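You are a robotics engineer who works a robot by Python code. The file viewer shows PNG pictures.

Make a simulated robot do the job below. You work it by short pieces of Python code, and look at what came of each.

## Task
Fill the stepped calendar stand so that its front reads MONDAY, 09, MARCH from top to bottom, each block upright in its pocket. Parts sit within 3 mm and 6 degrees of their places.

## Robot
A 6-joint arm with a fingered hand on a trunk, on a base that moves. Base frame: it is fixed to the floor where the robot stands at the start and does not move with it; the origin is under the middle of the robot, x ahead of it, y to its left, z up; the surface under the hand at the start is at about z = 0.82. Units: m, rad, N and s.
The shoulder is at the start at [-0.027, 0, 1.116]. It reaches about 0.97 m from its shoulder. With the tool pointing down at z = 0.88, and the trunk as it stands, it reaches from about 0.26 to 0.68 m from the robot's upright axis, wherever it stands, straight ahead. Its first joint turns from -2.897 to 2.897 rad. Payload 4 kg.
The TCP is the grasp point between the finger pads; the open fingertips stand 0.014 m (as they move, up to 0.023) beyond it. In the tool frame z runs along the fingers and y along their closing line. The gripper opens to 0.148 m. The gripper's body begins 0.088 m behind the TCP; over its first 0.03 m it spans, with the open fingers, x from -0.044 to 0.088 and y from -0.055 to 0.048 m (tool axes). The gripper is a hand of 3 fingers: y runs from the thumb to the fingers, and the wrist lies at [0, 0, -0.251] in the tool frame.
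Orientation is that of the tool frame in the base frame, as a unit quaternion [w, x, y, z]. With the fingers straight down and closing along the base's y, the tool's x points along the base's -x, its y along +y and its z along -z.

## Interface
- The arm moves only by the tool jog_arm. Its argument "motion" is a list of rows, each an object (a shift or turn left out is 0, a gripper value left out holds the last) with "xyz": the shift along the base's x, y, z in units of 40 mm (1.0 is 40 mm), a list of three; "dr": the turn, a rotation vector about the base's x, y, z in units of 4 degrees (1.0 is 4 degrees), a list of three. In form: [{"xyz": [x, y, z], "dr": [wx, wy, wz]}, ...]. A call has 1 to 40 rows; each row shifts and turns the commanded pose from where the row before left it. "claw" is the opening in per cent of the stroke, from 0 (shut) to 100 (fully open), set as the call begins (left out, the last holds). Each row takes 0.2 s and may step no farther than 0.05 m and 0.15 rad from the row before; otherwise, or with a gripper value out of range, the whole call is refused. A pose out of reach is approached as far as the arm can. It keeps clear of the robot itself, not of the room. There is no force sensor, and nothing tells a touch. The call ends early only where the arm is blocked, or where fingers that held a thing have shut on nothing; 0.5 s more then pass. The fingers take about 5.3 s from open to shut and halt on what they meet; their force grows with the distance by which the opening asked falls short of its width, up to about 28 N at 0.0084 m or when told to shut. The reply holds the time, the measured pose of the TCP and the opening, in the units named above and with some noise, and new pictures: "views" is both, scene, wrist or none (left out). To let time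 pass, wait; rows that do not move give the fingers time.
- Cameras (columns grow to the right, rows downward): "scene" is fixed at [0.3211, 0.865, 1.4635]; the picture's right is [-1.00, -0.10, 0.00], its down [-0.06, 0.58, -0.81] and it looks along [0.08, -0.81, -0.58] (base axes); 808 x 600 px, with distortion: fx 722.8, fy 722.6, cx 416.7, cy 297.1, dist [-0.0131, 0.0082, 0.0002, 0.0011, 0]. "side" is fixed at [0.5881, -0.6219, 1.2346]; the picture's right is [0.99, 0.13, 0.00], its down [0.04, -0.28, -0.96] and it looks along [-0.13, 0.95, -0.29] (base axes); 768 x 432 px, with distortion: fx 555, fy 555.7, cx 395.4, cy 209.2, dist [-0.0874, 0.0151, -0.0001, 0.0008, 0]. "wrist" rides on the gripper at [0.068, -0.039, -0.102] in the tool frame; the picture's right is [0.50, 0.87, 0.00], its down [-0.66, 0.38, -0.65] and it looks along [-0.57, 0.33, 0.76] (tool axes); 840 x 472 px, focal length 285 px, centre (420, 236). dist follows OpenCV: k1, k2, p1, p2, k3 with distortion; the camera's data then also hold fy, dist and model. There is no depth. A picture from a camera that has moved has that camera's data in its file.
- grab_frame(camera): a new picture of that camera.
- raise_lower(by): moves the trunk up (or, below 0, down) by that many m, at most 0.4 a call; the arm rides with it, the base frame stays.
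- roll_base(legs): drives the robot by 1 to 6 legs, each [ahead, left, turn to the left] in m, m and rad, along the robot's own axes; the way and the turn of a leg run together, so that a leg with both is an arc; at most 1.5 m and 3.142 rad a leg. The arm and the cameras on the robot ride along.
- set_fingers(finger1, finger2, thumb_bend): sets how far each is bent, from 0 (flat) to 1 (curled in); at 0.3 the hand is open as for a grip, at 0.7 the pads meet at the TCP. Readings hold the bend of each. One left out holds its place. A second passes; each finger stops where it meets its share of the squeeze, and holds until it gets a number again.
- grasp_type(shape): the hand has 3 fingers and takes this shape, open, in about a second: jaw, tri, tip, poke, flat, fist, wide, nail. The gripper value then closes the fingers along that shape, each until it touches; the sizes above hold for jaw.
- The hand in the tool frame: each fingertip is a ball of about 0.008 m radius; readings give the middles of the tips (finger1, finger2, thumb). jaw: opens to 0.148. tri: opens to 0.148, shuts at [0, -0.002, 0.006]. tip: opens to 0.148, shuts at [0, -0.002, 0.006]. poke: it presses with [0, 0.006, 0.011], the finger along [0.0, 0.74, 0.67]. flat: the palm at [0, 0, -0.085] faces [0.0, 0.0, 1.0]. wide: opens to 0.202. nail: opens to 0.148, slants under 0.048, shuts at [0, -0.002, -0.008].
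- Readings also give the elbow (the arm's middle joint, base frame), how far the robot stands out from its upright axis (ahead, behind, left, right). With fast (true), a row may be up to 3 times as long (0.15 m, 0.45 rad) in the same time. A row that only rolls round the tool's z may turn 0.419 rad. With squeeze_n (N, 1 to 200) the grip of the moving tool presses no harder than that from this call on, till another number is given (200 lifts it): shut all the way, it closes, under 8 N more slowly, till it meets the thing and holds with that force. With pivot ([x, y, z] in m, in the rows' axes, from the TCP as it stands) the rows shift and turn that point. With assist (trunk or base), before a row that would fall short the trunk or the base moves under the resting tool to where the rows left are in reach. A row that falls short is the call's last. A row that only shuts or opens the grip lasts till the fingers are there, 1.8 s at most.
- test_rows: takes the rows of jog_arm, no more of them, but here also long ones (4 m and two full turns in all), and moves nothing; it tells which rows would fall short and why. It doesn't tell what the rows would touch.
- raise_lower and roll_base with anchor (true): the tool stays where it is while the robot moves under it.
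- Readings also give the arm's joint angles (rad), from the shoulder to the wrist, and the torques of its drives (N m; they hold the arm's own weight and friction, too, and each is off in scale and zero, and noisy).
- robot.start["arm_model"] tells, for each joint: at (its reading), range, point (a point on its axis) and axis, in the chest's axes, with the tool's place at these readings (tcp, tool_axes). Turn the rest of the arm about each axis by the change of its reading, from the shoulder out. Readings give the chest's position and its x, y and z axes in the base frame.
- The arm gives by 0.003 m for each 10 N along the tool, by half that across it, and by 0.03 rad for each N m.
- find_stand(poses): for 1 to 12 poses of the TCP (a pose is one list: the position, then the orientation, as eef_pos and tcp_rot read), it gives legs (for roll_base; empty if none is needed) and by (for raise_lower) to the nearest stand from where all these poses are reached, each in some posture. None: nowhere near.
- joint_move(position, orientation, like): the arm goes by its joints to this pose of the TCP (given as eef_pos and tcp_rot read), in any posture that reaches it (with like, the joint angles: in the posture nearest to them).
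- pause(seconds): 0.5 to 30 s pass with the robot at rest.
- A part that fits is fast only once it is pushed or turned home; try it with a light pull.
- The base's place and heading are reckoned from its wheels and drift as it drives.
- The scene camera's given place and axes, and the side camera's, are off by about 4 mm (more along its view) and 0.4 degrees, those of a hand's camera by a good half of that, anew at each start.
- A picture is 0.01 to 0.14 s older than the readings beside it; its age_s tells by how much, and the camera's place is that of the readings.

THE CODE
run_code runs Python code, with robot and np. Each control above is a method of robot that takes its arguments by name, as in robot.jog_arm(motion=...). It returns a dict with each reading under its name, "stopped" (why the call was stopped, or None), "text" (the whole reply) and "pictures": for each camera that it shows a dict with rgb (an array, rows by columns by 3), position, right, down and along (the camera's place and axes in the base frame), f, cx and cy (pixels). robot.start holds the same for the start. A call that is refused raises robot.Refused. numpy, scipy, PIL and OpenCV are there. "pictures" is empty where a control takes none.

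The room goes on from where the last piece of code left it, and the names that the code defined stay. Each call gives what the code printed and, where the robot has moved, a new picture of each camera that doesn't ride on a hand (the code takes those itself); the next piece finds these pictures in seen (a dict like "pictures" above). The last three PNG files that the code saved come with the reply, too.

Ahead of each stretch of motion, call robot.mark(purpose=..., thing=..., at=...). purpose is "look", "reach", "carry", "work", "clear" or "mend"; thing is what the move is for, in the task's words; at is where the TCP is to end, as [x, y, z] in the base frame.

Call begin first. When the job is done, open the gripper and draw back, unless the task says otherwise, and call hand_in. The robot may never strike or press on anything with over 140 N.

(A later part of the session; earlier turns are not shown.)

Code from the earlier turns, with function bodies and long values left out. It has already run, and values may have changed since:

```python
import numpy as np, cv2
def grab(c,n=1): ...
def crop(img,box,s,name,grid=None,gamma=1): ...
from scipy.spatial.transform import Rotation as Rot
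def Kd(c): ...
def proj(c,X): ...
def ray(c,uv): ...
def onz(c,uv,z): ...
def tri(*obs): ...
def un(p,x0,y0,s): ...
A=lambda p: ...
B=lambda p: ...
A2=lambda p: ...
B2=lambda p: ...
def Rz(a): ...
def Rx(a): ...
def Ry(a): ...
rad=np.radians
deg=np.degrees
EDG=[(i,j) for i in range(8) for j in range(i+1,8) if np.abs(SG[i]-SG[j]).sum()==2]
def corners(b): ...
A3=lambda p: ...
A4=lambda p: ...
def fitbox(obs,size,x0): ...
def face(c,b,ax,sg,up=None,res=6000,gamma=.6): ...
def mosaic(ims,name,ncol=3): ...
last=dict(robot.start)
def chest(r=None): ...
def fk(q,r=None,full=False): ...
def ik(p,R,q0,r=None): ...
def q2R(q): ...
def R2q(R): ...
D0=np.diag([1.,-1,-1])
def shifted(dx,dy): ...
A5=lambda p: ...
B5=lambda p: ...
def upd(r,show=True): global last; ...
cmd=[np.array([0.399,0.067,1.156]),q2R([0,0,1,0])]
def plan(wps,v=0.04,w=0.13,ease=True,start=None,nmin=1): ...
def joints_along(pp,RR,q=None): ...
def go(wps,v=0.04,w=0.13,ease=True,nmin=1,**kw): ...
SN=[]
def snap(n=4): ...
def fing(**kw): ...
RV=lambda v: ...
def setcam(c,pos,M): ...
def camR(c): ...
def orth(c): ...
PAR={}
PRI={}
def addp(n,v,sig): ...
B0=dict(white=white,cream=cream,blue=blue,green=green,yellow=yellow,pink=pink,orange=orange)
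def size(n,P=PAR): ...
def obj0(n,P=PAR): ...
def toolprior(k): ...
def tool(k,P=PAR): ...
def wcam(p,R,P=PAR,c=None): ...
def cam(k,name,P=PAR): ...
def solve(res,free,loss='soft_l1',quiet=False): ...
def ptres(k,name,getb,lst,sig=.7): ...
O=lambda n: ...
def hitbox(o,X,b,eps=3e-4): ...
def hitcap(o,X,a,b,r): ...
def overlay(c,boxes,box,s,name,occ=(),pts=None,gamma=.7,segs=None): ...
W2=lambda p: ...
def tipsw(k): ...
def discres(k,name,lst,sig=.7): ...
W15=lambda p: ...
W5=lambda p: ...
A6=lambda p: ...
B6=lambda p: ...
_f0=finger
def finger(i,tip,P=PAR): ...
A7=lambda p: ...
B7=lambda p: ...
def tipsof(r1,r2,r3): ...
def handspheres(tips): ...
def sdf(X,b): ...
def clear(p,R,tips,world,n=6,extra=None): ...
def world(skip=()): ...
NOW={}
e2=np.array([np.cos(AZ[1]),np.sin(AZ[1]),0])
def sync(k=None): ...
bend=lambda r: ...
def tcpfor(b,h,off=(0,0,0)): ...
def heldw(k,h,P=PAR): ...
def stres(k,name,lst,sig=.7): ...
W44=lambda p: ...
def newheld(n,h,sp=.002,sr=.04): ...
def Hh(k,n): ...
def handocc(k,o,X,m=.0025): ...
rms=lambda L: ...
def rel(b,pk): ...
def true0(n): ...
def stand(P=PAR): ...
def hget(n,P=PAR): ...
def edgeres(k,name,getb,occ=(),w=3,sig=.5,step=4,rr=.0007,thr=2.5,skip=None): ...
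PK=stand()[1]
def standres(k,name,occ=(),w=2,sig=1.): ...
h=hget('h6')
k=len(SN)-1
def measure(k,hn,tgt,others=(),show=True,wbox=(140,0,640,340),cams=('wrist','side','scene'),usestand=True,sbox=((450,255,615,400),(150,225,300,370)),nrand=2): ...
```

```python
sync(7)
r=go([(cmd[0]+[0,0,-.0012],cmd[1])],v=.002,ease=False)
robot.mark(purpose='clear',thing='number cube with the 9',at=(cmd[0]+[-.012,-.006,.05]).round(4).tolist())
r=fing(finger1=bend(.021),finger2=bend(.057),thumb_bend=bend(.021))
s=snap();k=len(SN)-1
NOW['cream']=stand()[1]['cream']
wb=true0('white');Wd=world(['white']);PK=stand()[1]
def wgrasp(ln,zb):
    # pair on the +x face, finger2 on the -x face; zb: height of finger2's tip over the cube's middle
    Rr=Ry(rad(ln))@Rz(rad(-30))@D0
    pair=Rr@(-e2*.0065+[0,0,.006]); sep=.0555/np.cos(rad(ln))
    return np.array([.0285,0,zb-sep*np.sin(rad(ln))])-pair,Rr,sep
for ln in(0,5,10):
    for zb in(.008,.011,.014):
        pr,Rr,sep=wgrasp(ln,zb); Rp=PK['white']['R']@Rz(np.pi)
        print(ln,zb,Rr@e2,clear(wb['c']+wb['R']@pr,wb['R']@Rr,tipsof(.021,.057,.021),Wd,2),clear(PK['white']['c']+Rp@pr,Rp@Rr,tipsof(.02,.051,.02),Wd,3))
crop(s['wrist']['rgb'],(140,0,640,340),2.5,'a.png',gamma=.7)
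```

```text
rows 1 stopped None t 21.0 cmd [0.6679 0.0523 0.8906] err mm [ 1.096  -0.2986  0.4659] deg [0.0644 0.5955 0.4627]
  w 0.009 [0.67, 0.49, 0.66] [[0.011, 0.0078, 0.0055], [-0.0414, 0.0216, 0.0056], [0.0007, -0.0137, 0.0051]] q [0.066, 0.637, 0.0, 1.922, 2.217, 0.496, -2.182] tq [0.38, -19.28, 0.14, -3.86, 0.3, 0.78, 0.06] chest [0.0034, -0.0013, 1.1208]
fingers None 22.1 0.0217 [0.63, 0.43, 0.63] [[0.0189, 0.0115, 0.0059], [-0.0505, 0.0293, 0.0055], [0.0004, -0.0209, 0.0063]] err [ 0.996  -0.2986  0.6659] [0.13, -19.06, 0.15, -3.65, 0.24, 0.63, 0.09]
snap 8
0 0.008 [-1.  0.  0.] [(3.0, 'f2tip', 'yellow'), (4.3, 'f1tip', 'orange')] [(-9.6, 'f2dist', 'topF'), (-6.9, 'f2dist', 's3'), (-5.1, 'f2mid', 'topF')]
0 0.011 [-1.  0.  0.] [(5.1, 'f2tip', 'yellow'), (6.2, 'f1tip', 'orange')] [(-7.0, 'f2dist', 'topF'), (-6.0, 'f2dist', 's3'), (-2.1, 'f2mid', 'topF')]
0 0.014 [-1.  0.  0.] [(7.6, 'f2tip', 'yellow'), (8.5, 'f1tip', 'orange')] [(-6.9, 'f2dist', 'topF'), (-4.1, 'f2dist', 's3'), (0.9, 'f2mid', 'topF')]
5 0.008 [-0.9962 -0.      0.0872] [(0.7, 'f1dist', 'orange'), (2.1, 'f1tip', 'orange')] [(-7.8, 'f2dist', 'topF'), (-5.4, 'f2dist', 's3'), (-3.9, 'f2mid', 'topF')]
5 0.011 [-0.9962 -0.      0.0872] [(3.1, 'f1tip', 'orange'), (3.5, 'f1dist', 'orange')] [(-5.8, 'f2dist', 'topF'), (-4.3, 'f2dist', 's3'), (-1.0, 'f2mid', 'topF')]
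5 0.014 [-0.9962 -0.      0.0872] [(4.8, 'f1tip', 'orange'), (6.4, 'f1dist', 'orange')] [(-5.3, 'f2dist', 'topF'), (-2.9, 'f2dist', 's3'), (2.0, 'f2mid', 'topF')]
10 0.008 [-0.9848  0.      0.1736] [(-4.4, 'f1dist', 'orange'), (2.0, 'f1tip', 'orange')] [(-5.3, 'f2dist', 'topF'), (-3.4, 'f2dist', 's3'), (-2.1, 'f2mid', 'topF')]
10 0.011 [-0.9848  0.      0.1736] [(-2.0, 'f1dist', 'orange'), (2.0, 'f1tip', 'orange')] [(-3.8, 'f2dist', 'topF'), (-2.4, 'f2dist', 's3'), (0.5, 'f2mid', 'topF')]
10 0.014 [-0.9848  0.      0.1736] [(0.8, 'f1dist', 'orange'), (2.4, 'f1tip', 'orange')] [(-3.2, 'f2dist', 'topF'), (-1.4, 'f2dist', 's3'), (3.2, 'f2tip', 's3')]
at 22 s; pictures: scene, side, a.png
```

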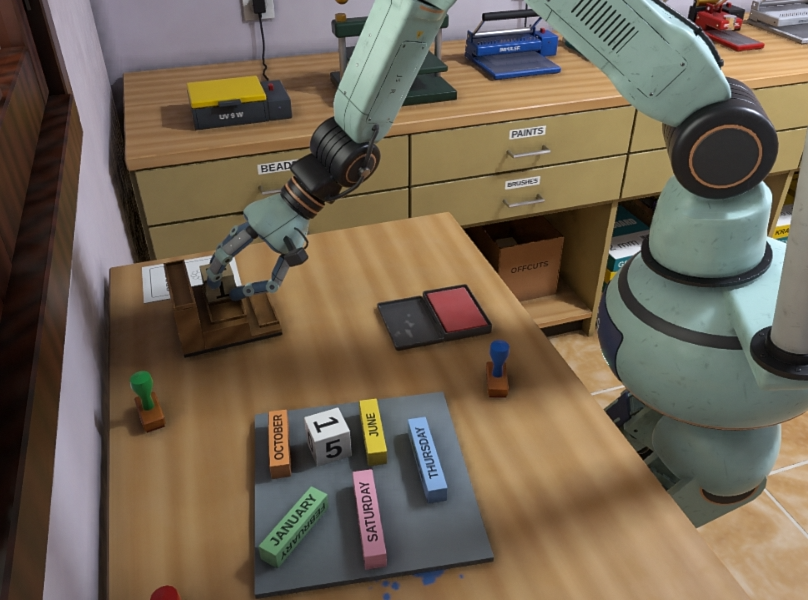

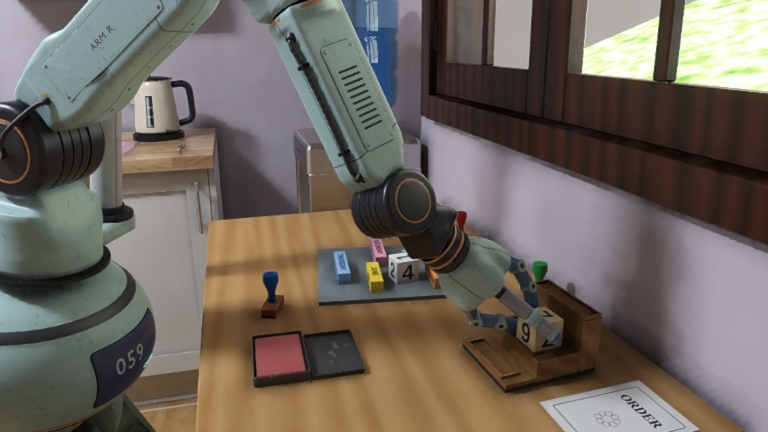

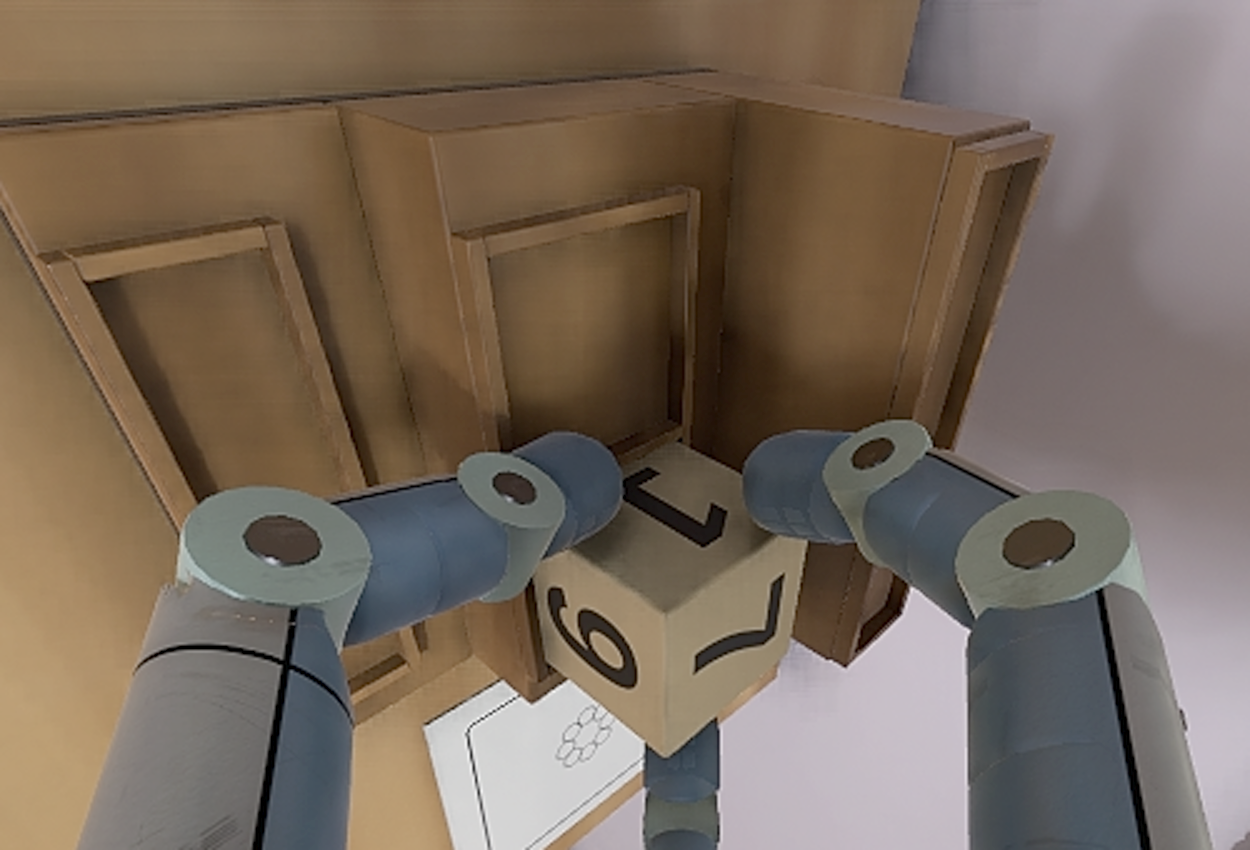

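```python
ct=wcam(np.zeros(3),np.eye(3))
def onx(uv,x): o,v=ray(ct,uv); return o+v*(x-o[0])/v[0]
TJ=[]
for r_,z_,a,b in((.0135,.0058,un((263,564),200,60,3.5),un((566,494),200,60,3.5)),(.0189,.0056,W2((517,435)),W2((698,392))),(.0209,.0063,un((283,540),140,0,2.5),un((513,487),140,0,2.5)),(.0603,.0056,W2((306.5,416.5)),W2((500.5,313.5))),(.0824,.0057,W15((262,313)),W15((292,199)))):
    j2,j3=onx(a,.0087),onx(b,.0081); TJ.append([r_,-j2[1],j2[2],-j3[1],j3[2]]); print(r_,j2,j3,'distal slant',deg(np.arctan2(-j3[1]-r_,z_-j3[2])),'mid',deg(np.arctan2(j3[1]-j2[1],j3[2]-j2[2])))
TJ=np.array(TJ); TP=[np.polyfit(TJ[:,0],TJ[:,i],2) for i in range(1,5)]
def finger(i,tip,P=PAR):
    if i<2: return _f0(i,np.array(tip),P)
    r=-tip[1]; v=[np.polyval(c,r) for c in TP]
    return np.array([[0,-.0359,-.0888],[0,-v[0],v[1]],[0,-v[2],v[3]],[0,-r,tip[2]]]),np.array([1.,0,0])
print(finger(2,[0,-.049,.006])[0])
e3=np.array([0,-1.,0])
def wgrasp(ln,zb,dy=0):
    Rr=Ry(rad(ln))@Rz(rad(90))@D0
    pair=Rr@(-e3*.0065+[0,0,.006]); sep=.0555/np.cos(rad(ln))
    return np.array([.028,dy,zb-sep*np.sin(rad(ln))])-pair,Rr,sep
for ln in(6,9,12):
    for zb in(.013,.015):
        pr,Rr,sep=wgrasp(ln,zb,.003); Rp=PK['white']['R']@Rz(np.pi)
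        print(ln,zb,sep,clear(wb['c']+wb['R']@pr,wb['R']@Rr,tipsof(.02,.02,.057),Wd,2),clear(PK['white']['c']+Rp@pr,Rp@Rr,tipsof(.02,.02,sep-.0065),Wd,3))
```

```text
0.0135 [ 0.0087 -0.0464 -0.0391] [ 0.0081 -0.025  -0.0126] distal slant 32.080713745793645 mid 38.822080794783695
0.0189 [ 0.0087 -0.0503 -0.0401] [ 0.0081 -0.0299 -0.013 ] distal slant 30.637402223013755 mid 36.919951972510844
0.0209 [ 0.0087 -0.0516 -0.0403] [ 0.0081 -0.0313 -0.0133] distal slant 28.05480501938799 mid 36.84622753389139
0.0603 [ 0.0087 -0.0689 -0.049 ] [ 0.0081 -0.0627 -0.0155] distal slant 6.505511563306974 mid 10.479934436293242
0.0824 [ 0.0087 -0.0659 -0.0471] [ 0.0081 -0.0783 -0.0158] distal slant -10.718284996973553 mid -21.75548413508147
[[ 0.     -0.0359 -0.0888]
 [ 0.     -0.0667 -0.0477]
 [ 0.     -0.0542 -0.0151]
 [ 0.     -0.049   0.006 ]]
6 0.013 0.05580570951577516 [(4.9, 'f2dist', 'orange'), (5.2, 'f2tip', 'orange')] [(0.9, 'thdist', 'topF'), (1.6, 'thdist', 's3'), (3.6, 'f1tip', 'cream')]
6 0.015 0.05580570951577516 [(6.2, 'f2tip', 'orange'), (6.8, 'f2dist', 'orange')] [(1.4, 'thdist', 'topF'), (1.9, 'thdist', 's3'), (3.6, 'f1tip', 'cream')]
9 0.013 0.05619181448123416 [(1.8, 'f2dist', 'orange'), (4.2, 'f2tip', 'orange')] [(1.8, 'thdist', 'topF'), (2.2, 'thdist', 's3'), (3.6, 'f1tip', 'cream')]
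9 0.015 0.05619181448123416 [(3.5, 'f2dist', 'orange'), (4.8, 'f2tip', 'orange')] [(2.1, 'thdist', 'topF'), (2.5, 'thdist', 's3'), (3.6, 'f1tip', 'cream')]
12 0.013 0.05673990301500912 [(-1.3, 'f2dist', 'orange'), (3.8, 'f2tip', 'orange')] [(2.8, 'thdist', 's3'), (2.8, 'thdist', 'topF'), (3.6, 'f1tip', 'cream')]
12 0.015 0.05673990301500912 [(0.4, 'f2dist', 'orange'), (4.0, 'f2tip', 'orange')] [(2.8, 'thdist', 'topF'), (3.2, 'thdist', 's3'), (3.6, 'f1tip', 'cream')]
at 22 s; pictures: none, as the robot has not moved
```

```python
pr,Rr,sep=wgrasp(8,.014,.002); pg=wb['c']+wb['R']@pr; Rg=wb['R']@Rr
def jway(pa,Ra,pb,Rb,qb0,n=6,lift=0.,qa=None):
    qa,e1=ik(pa,Ra,last['joint angles'] if qa is None else qa); qb,e2_=ik(pb,Rb,qb0); assert max(e1,e2_)<1e-4,(e1,e2_); out=[]
    for t in np.linspace(0,1,n+1)[1:-1]:
        p,R=fk(qa+(qb-qa)*t); out.append((pa+(pb-pa)*t+[0,0,lift*4*t*(1-t)],Rot.from_matrix(R).as_matrix()))
    return out
def check(wps,W,v=.04,w=.13,tips=None,h=None,test=True):
    rows,pp,RR=plan(wps,v=v,w=w); J=joints_along(pp,RR); print('rows',len(rows),'max dq',np.abs(np.diff(J,axis=0)).max(0),'end',J[-1],'ikerr',J[:,-1].max())
    ex={'held':(np.concatenate([np.linspace(corners(h)[i],corners(h)[j],6) for i,j in EDG]),0)} if h else None
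    cl=[clear(p,R,tips or last['fingertips'],W,1,extra=ex)[0] for p,R in zip(pp,RR)];print([c[0] for c in cl],min(cl))
    if test: print(robot.test_rows(motion=rows)['text'])
    return J
Rs=PK['cream']['R']
pa=cmd[0]+Rs@[-.015,0,.045]; Ra=cmd[1]; pb=pg+[0,0,.04]
wps=[(pa,Ra)]+jway(pa,Ra,pb,Rg,[-.58,.8,0,1.37,0,1.06,.1],lift=.025)+[(pb,Rg)]
J=check(wps,world(),v=.03,w=.11); print(J[::2])
```

```text
rows 17 max dq [0.0834 0.0698 0.0651 0.2553 0.077  0.1989 0.    ] end [-0.5886  0.7033  1.4489 -0.0788  1.0128  0.1274  0.    ] ikerr 5.344581114091924e-09
[1.9, -0.2, 15.1, 27.8, 26.8, 27.4, 38.2, 39.7, 44.3, 51.9, 65.3, 78.0, 70.2, 53.1, 40.2, 29.8, 23.4, 19.4] (-0.2, 'thtip', 'cream')
every row is in reach
fingertips at the last pose, as now bent (base frame): [[0.495, 0.325, 0.895], [0.545, 0.273, 0.892], [0.477, 0.293, 0.899]]
[[ 0.0611  0.6374  1.9348  2.2689  0.509  -2.2271  0.    ]
 [ 0.0798  0.5164  1.993   2.1454  0.4807 -2.1053  0.    ]
 [ 0.1022  0.5189  1.9573  1.7281  0.6302 -1.7814  0.    ]
 [ 0.0794  0.5392  1.8664  1.3687  0.7543 -1.4772  0.    ]
 [ 0.0095  0.5672  1.7494  1.0508  0.8585 -1.1771  0.    ]
 [-0.1034  0.5962  1.6343  0.762   0.9369 -0.8762  0.    ]
 [-0.2475  0.6254  1.5425  0.4886  0.9835 -0.5697  0.    ]
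 [-0.4082  0.658   1.4816  0.219   1.0049 -0.249   0.    ]
 [-0.5568  0.6893  1.4612 -0.0267  1.0004  0.0612  0.    ]]
at 22 s; pictures: scene, side
```

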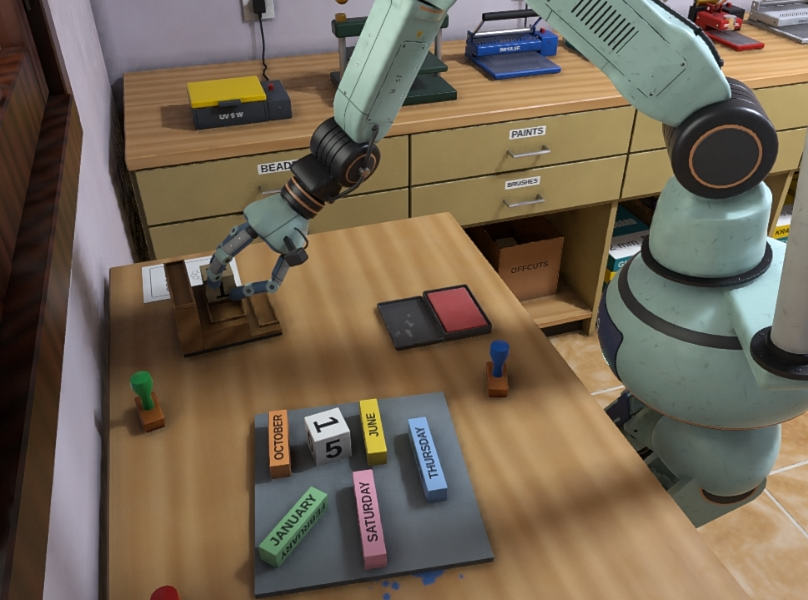

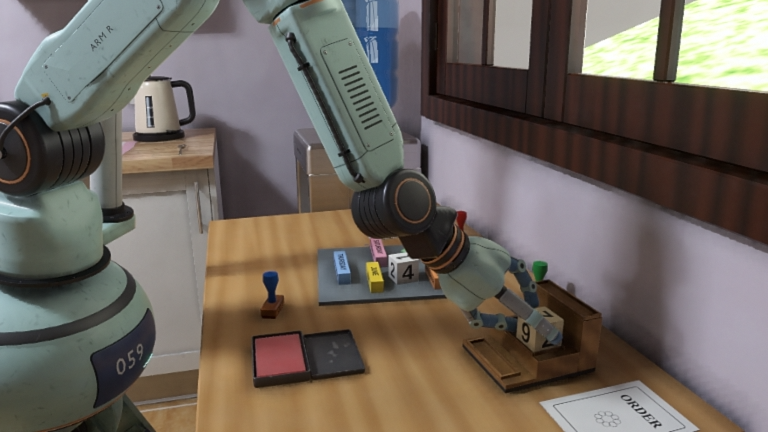

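```python
pa=cmd[0]+Rs@[-.015,.004,.045]
wps=[(cmd[0]+Rs@[-.004,.002,.008],Ra),(cmd[0]+Rs@[-.01,.003,.026],Ra),(pa,Ra)]+jway(pa,Ra,pb,Rg,[-.58,.8,0,1.37,0,1.06,.1],lift=.025)+[(pb,Rg)]
J=check(wps,world(),v=.03,w=.11,test=False)
robot.mark(purpose='reach',thing='number cube with the 0',at=pg.round(4).tolist())
r=go(wps,v=.03,w=.11)
r=fing(finger1=bend(.0195),finger2=bend(.0195),thumb_bend=bend(.057))
s=snap();k=len(SN)-1
rest=[true0(n) for n in B0 if n!='cream']
measure(k,None,None,others=rest,usestand=False,wbox=(0,0,840,472),sbox=((330,190,480,310),(250,350,400,490)),nrand=0)
```

```text
rows 17 max dq [0.0831 0.0817 0.066  0.26   0.0782 0.2028 0.    ] end [-0.5886  0.7033  1.4489 -0.0788  1.0128  0.1274  0.    ] ikerr 8.6300030092198e-10
[1.9, 4.8, 17.0, 28.1, 26.8, 28.7, 39.8, 39.8, 45.1, 53.0, 66.6, 77.9, 69.5, 52.8, 39.9, 29.8, 23.4, 19.4] (1.9, 'thtip', 'cream')
rows 17 stopped None t 25.8 cmd [0.4952 0.3043 0.9023] err mm [ 0.9069  0.4666 -0.0892] deg [-0.086   0.2741 -0.0005]
  w 0.0216 [0.63, 0.43, 0.63] [[0.0189, 0.0115, 0.0059], [-0.0502, 0.0289, 0.006], [0.0004, -0.0209, 0.0063]] q [-0.585, 0.707, 0.0, 1.44, -0.077, 1.023, 0.122] tq [-1.21, -20.54, 0.15, -4.91, 0.19, 0.05, 0.03] chest [0.0023, -0.0, 1.1208]
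fingers None 27.1 0.054 [0.63, 0.56, 0.45] [[0.0189, 0.0115, 0.0059], [-0.0288, 0.0165, 0.0071], [-0.0004, -0.0554, 0.0058]] err [ 1.1069  0.1666 -0.2892] [-1.74, -20.91, 0.1, -4.99, 0.1, 0.12, 0.08]
snap 9
score 197 of 254 [ 1.1483 -0.8811 -0.2348]
score 197 of 254 [ 1.1478 -0.8809 -0.234 ]
score 197 of 254 [ 1.148  -0.8811 -0.234 ]
held [] others [(50, 0.23), (10, 0.27), (100, 0.92), (62, 0.3), (6, 0.75), (26, 0.78)] tool-cmd [ 1.1483 -0.8811 -0.2348] [-0.1572  0.7487 -0.1613]
at 27 s; pictures: scene, side, a.png, b.png
```

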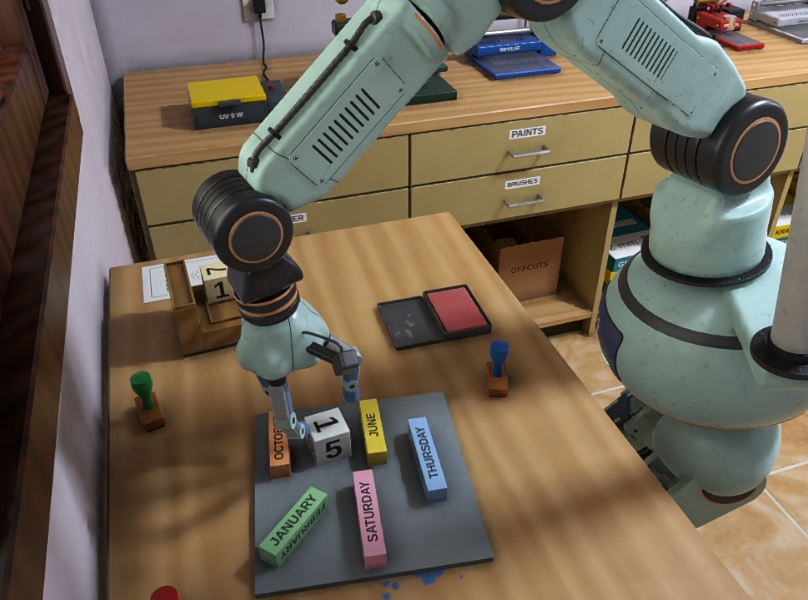

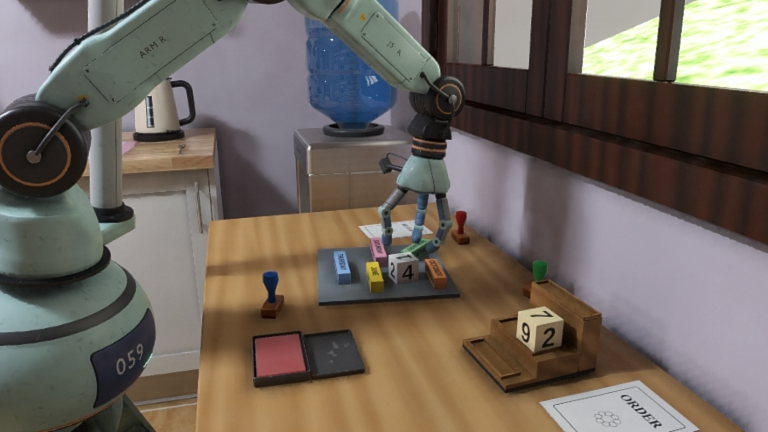

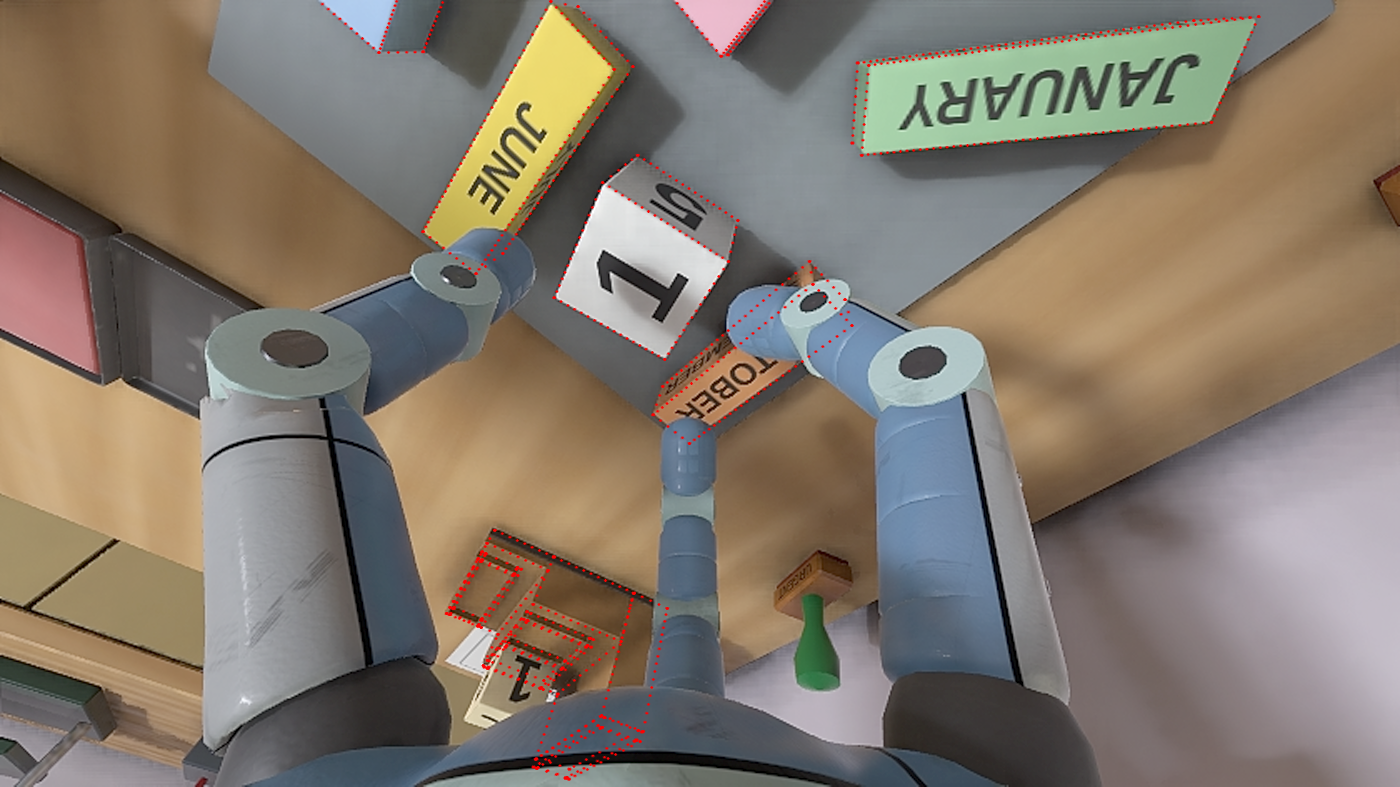

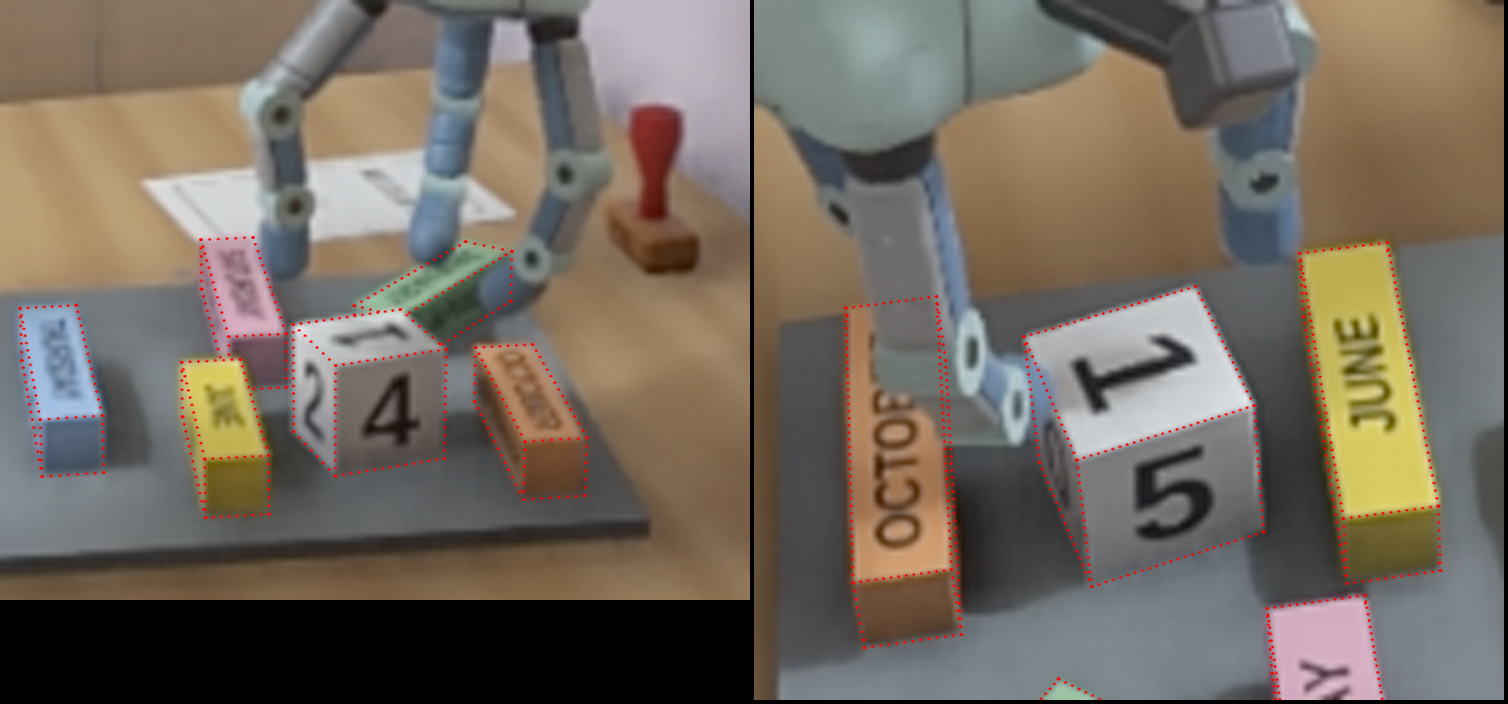

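```python
g=grab('wrist',2)
im=overlay(wcam(np.zeros(3),np.eye(3),PAR,g),[],(250,100,600,400),3,'a.png',pts=np.array(tipsof(.0195,.0195,.057)+[last['fingertips'][1]]))
```

```text
at 27 s; pictures: a.png
```

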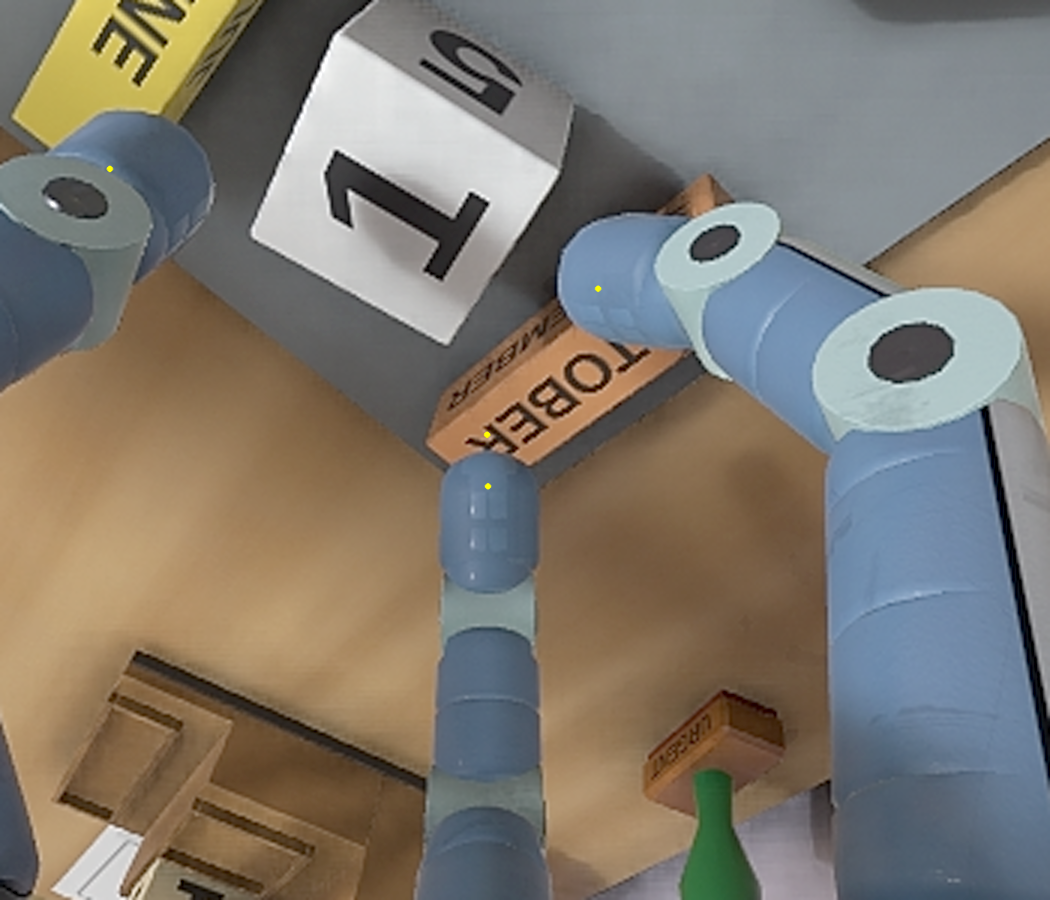

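```python
r=fing(finger1=bend(.019),finger2=bend(.019))
rr_=lambda:[round(float(np.hypot(*t[:2])),4) for t in last['fingertips']]
print(rr_())
if rr_()[1]<.0215:
    sync(9)
    r=go([(pg,Rg)],v=.015)
    s=snap();k=len(SN)-1
    measure(k,None,None,others=rest,usestand=False,wbox=(150,0,690,340),sbox=((330,190,480,310),(250,350,400,490)),nrand=0)
    print((tipsw(k)-wb['c'])@wb['R'])
```

```text
fingers None 28.0 0.0543 [0.64, 0.64, 0.44] [[0.0165, 0.0103, 0.0061], [-0.0168, 0.0097, 0.0059], [-0.0005, -0.0583, 0.0067]] err [ 1.1069  0.1666 -0.2892] [-1.65, -20.81, 0.09, -4.95, 0.09, 0.18, 0.08]
[0.0195, 0.0194, 0.0583]
rows 3 stopped None t 29.0 cmd [0.4952 0.3043 0.8623] err mm [-0.7931  2.3666 -0.2892] deg [-0.0625 -0.1374  0.0121]
  w 0.0543 [0.64, 0.64, 0.44] [[0.0166, 0.0093, 0.0058], [-0.0168, 0.0097, 0.0059], [-0.0005, -0.0583, 0.0067]] q [-0.583, 0.768, 0.0, 1.454, -0.086, 0.942, 0.129] tq [-1.37, -21.77, 0.04, -4.35, 0.12, 0.08, 0.03] chest [0.0025, -0.0001, 1.1208]
snap 10
score 229 of 271 [-0.4052  0.8757  0.522 ]
score 229 of 271 [-0.4052  0.8757  0.5219]
score 189 of 228 [-0.6753  1.2436  0.6905]
held [] others [(62, 0.3), (14, 0.24), (105, 0.52), (59, 0.43), (8, 0.81), (23, 0.61)] tool-cmd [-0.4052  0.8757  0.522 ] [-0.1373  0.2304 -0.2027]
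[[ 0.0309  0.0195  0.0065]
 [ 0.0312 -0.0139  0.0063]
 [-0.0362  0.0027  0.0153]]
at 29 s; pictures: scene, side, a.png, b.png
```

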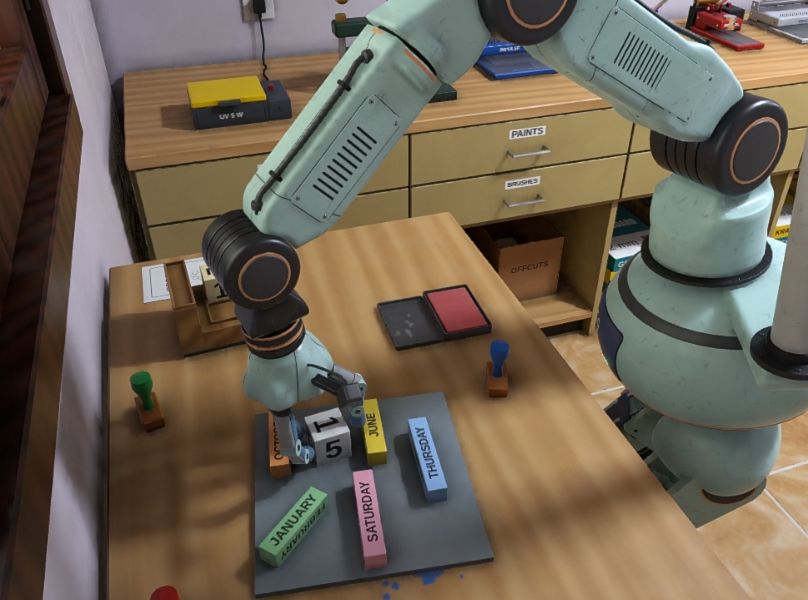

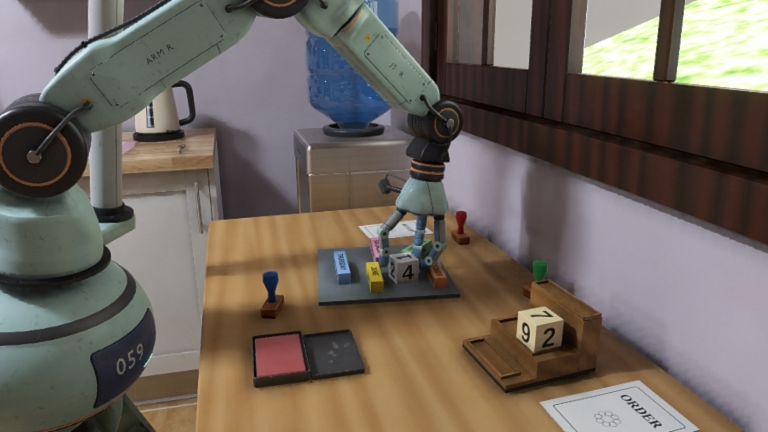

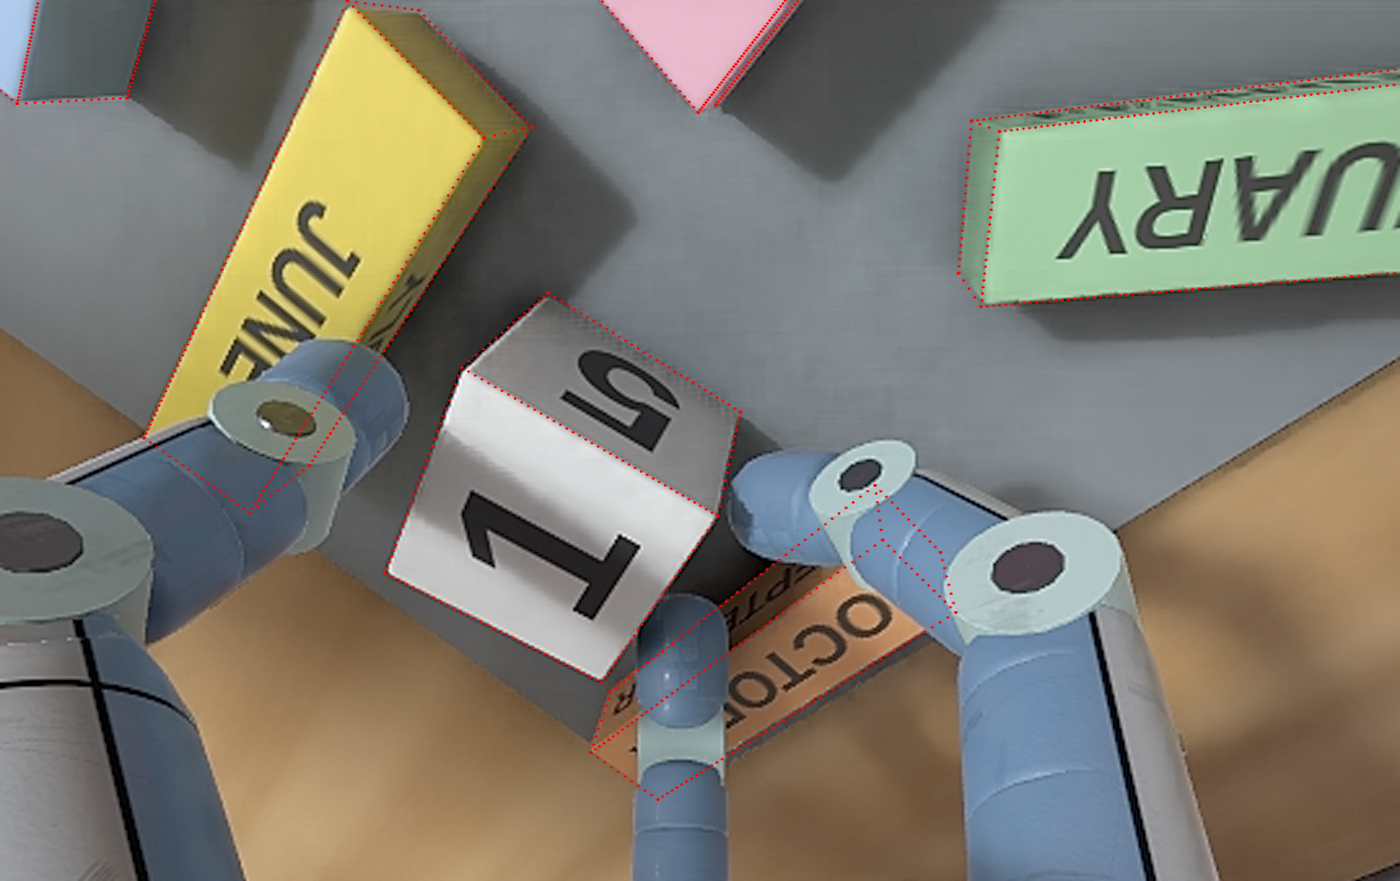

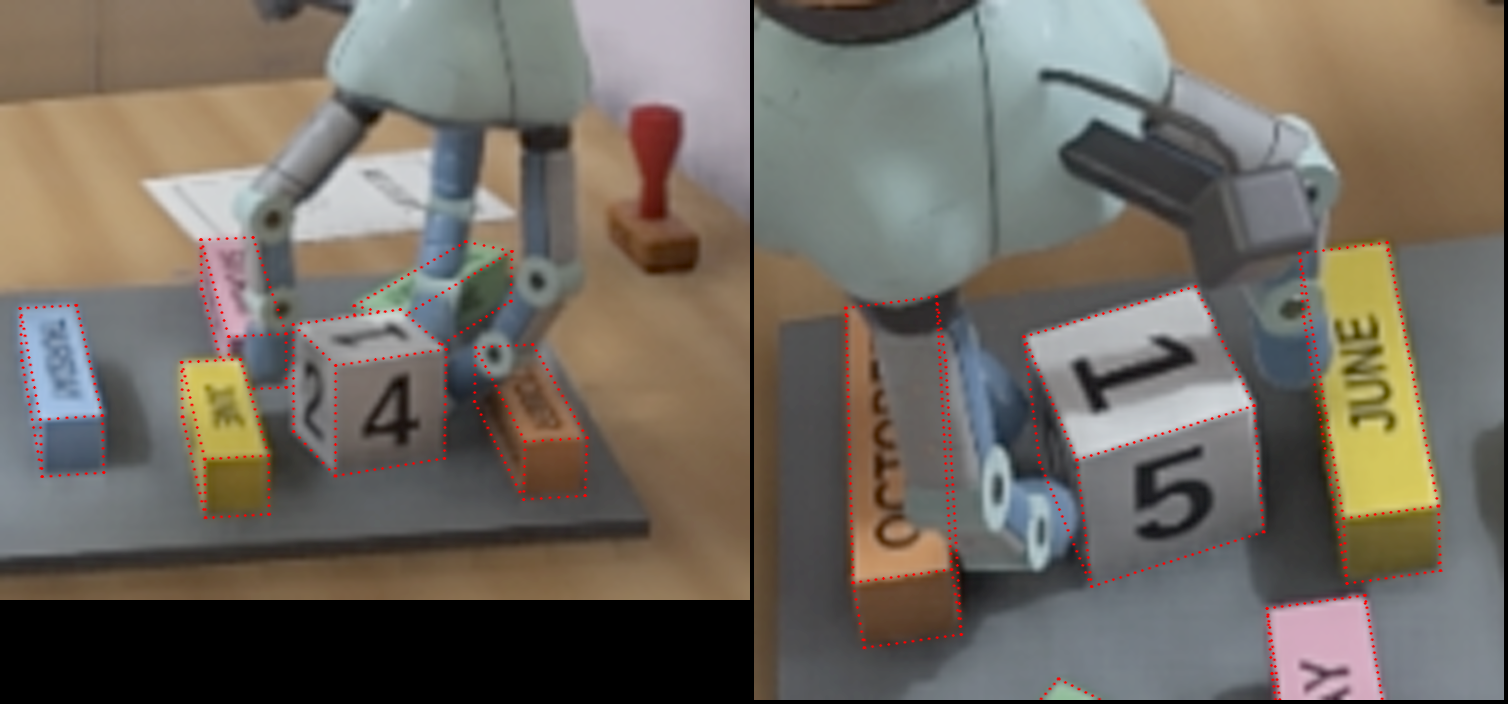

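```python
r=fing(finger1=bend(.0128),finger2=bend(.0128),thumb_bend=bend(.044)); print(rr_())
sync(10)
s=snap();k=len(SN)-1
p,R=tool(10); newheld('h11',dict(c=R.T@(wb['c']-p),R=R.T@wb['R']@Rz(np.pi),s=wb['s'],n='white'),.0015,.03)
rest=[true0(n) for n in B0 if n not in('cream','white')]
measure(k,'h11',dict(wb,R=wb['R']@Rz(np.pi)),others=rest,usestand=False,wbox=(150,0,690,340),sbox=((330,190,480,310),(250,350,400,490)),nrand=0)
h=hget('h11'); p1,R1=tcpfor(PK['white'],h,(-.006,0,.03)); R0=cmd[1]
wps=[(cmd[0]+[0,0,.04],R0),(np.array([.53,.24,.935]),Rz(rad(-55))@R0),(np.array([.59,.135,.945]),Rz(rad(-135))@R0),(p1,R1)]
J=check(wps,world(['white']),h=h)
```

```text
fingers None 30.2 0.0397 [0.67, 0.67, 0.49] [[0.0111, 0.0083, 0.0061], [-0.0112, 0.008, 0.0058], [-0.0001, -0.0457, 0.0055]] err [-0.9931  2.2666  0.2108] [-1.55, -20.75, 0.1, -4.57, 0.09, -0.02, 0.09]
[0.0139, 0.0138, 0.0457]
snap 11
score 345 of 399 [-0.3801 -0.5748  0.1832] offset mm [-1.9035  0.1709  0.7306] deg [ 0.367  -2.6228 -0.1515]
score 343 of 398 [-0.378  -0.5737  0.1764] offset mm [-1.9044  0.1708  0.7251] deg [ 0.3591 -2.6325 -0.1496]
score 306 of 372 [-0.5568 -0.4026  0.1508] offset mm [-1.8629 -0.0136  0.6828] deg [ 0.3144 -2.5508  0.0314]
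held [(110, 0.34), (31, 0.45), (42, 0.39)] others [(14, 0.45), (105, 0.53), (69, 0.42), (8, 0.81), (20, 0.56)] tool-cmd [-0.3801 -0.5748  0.1832] [ 0.0126 -0.026   0.0101]
BEST offset mm [-1.9035  0.1709  0.7306] deg [ 0.367  -2.6228 -0.1515] in hand [ 0.0002  0.0024 -0.0009  0.0463 -0.0061  0.0037]
rows 26 max dq [0.0306 0.0414 0.031  0.0217 0.0429 0.1323 0.    ] end [-0.0944  0.6531  1.4289  0.0246  0.8261  2.7373  0.    ] ikerr 1.7868450591906755e-08
[-0.0, 19.4, 31.0, 38.5, 41.6, 43.8, 45.6, 47.2, 48.9, 50.6, 52.9, 55.0, 56.9, 59.4, 64.2, 71.2, 77.2, 83.4, 73.4, 64.0, 56.0, 43.9, 30.8, 27.1, 23.6, 10.9, 4.2] (-0.0, 'held', 'tray')
every row is in reach
fingertips at the last pose, as now bent (base frame): [[0.642, 0.05, 0.917], [0.632, 0.07, 0.916], [0.684, 0.085, 0.921]]
at 30 s; pictures: scene, side, a.png, b.png
```

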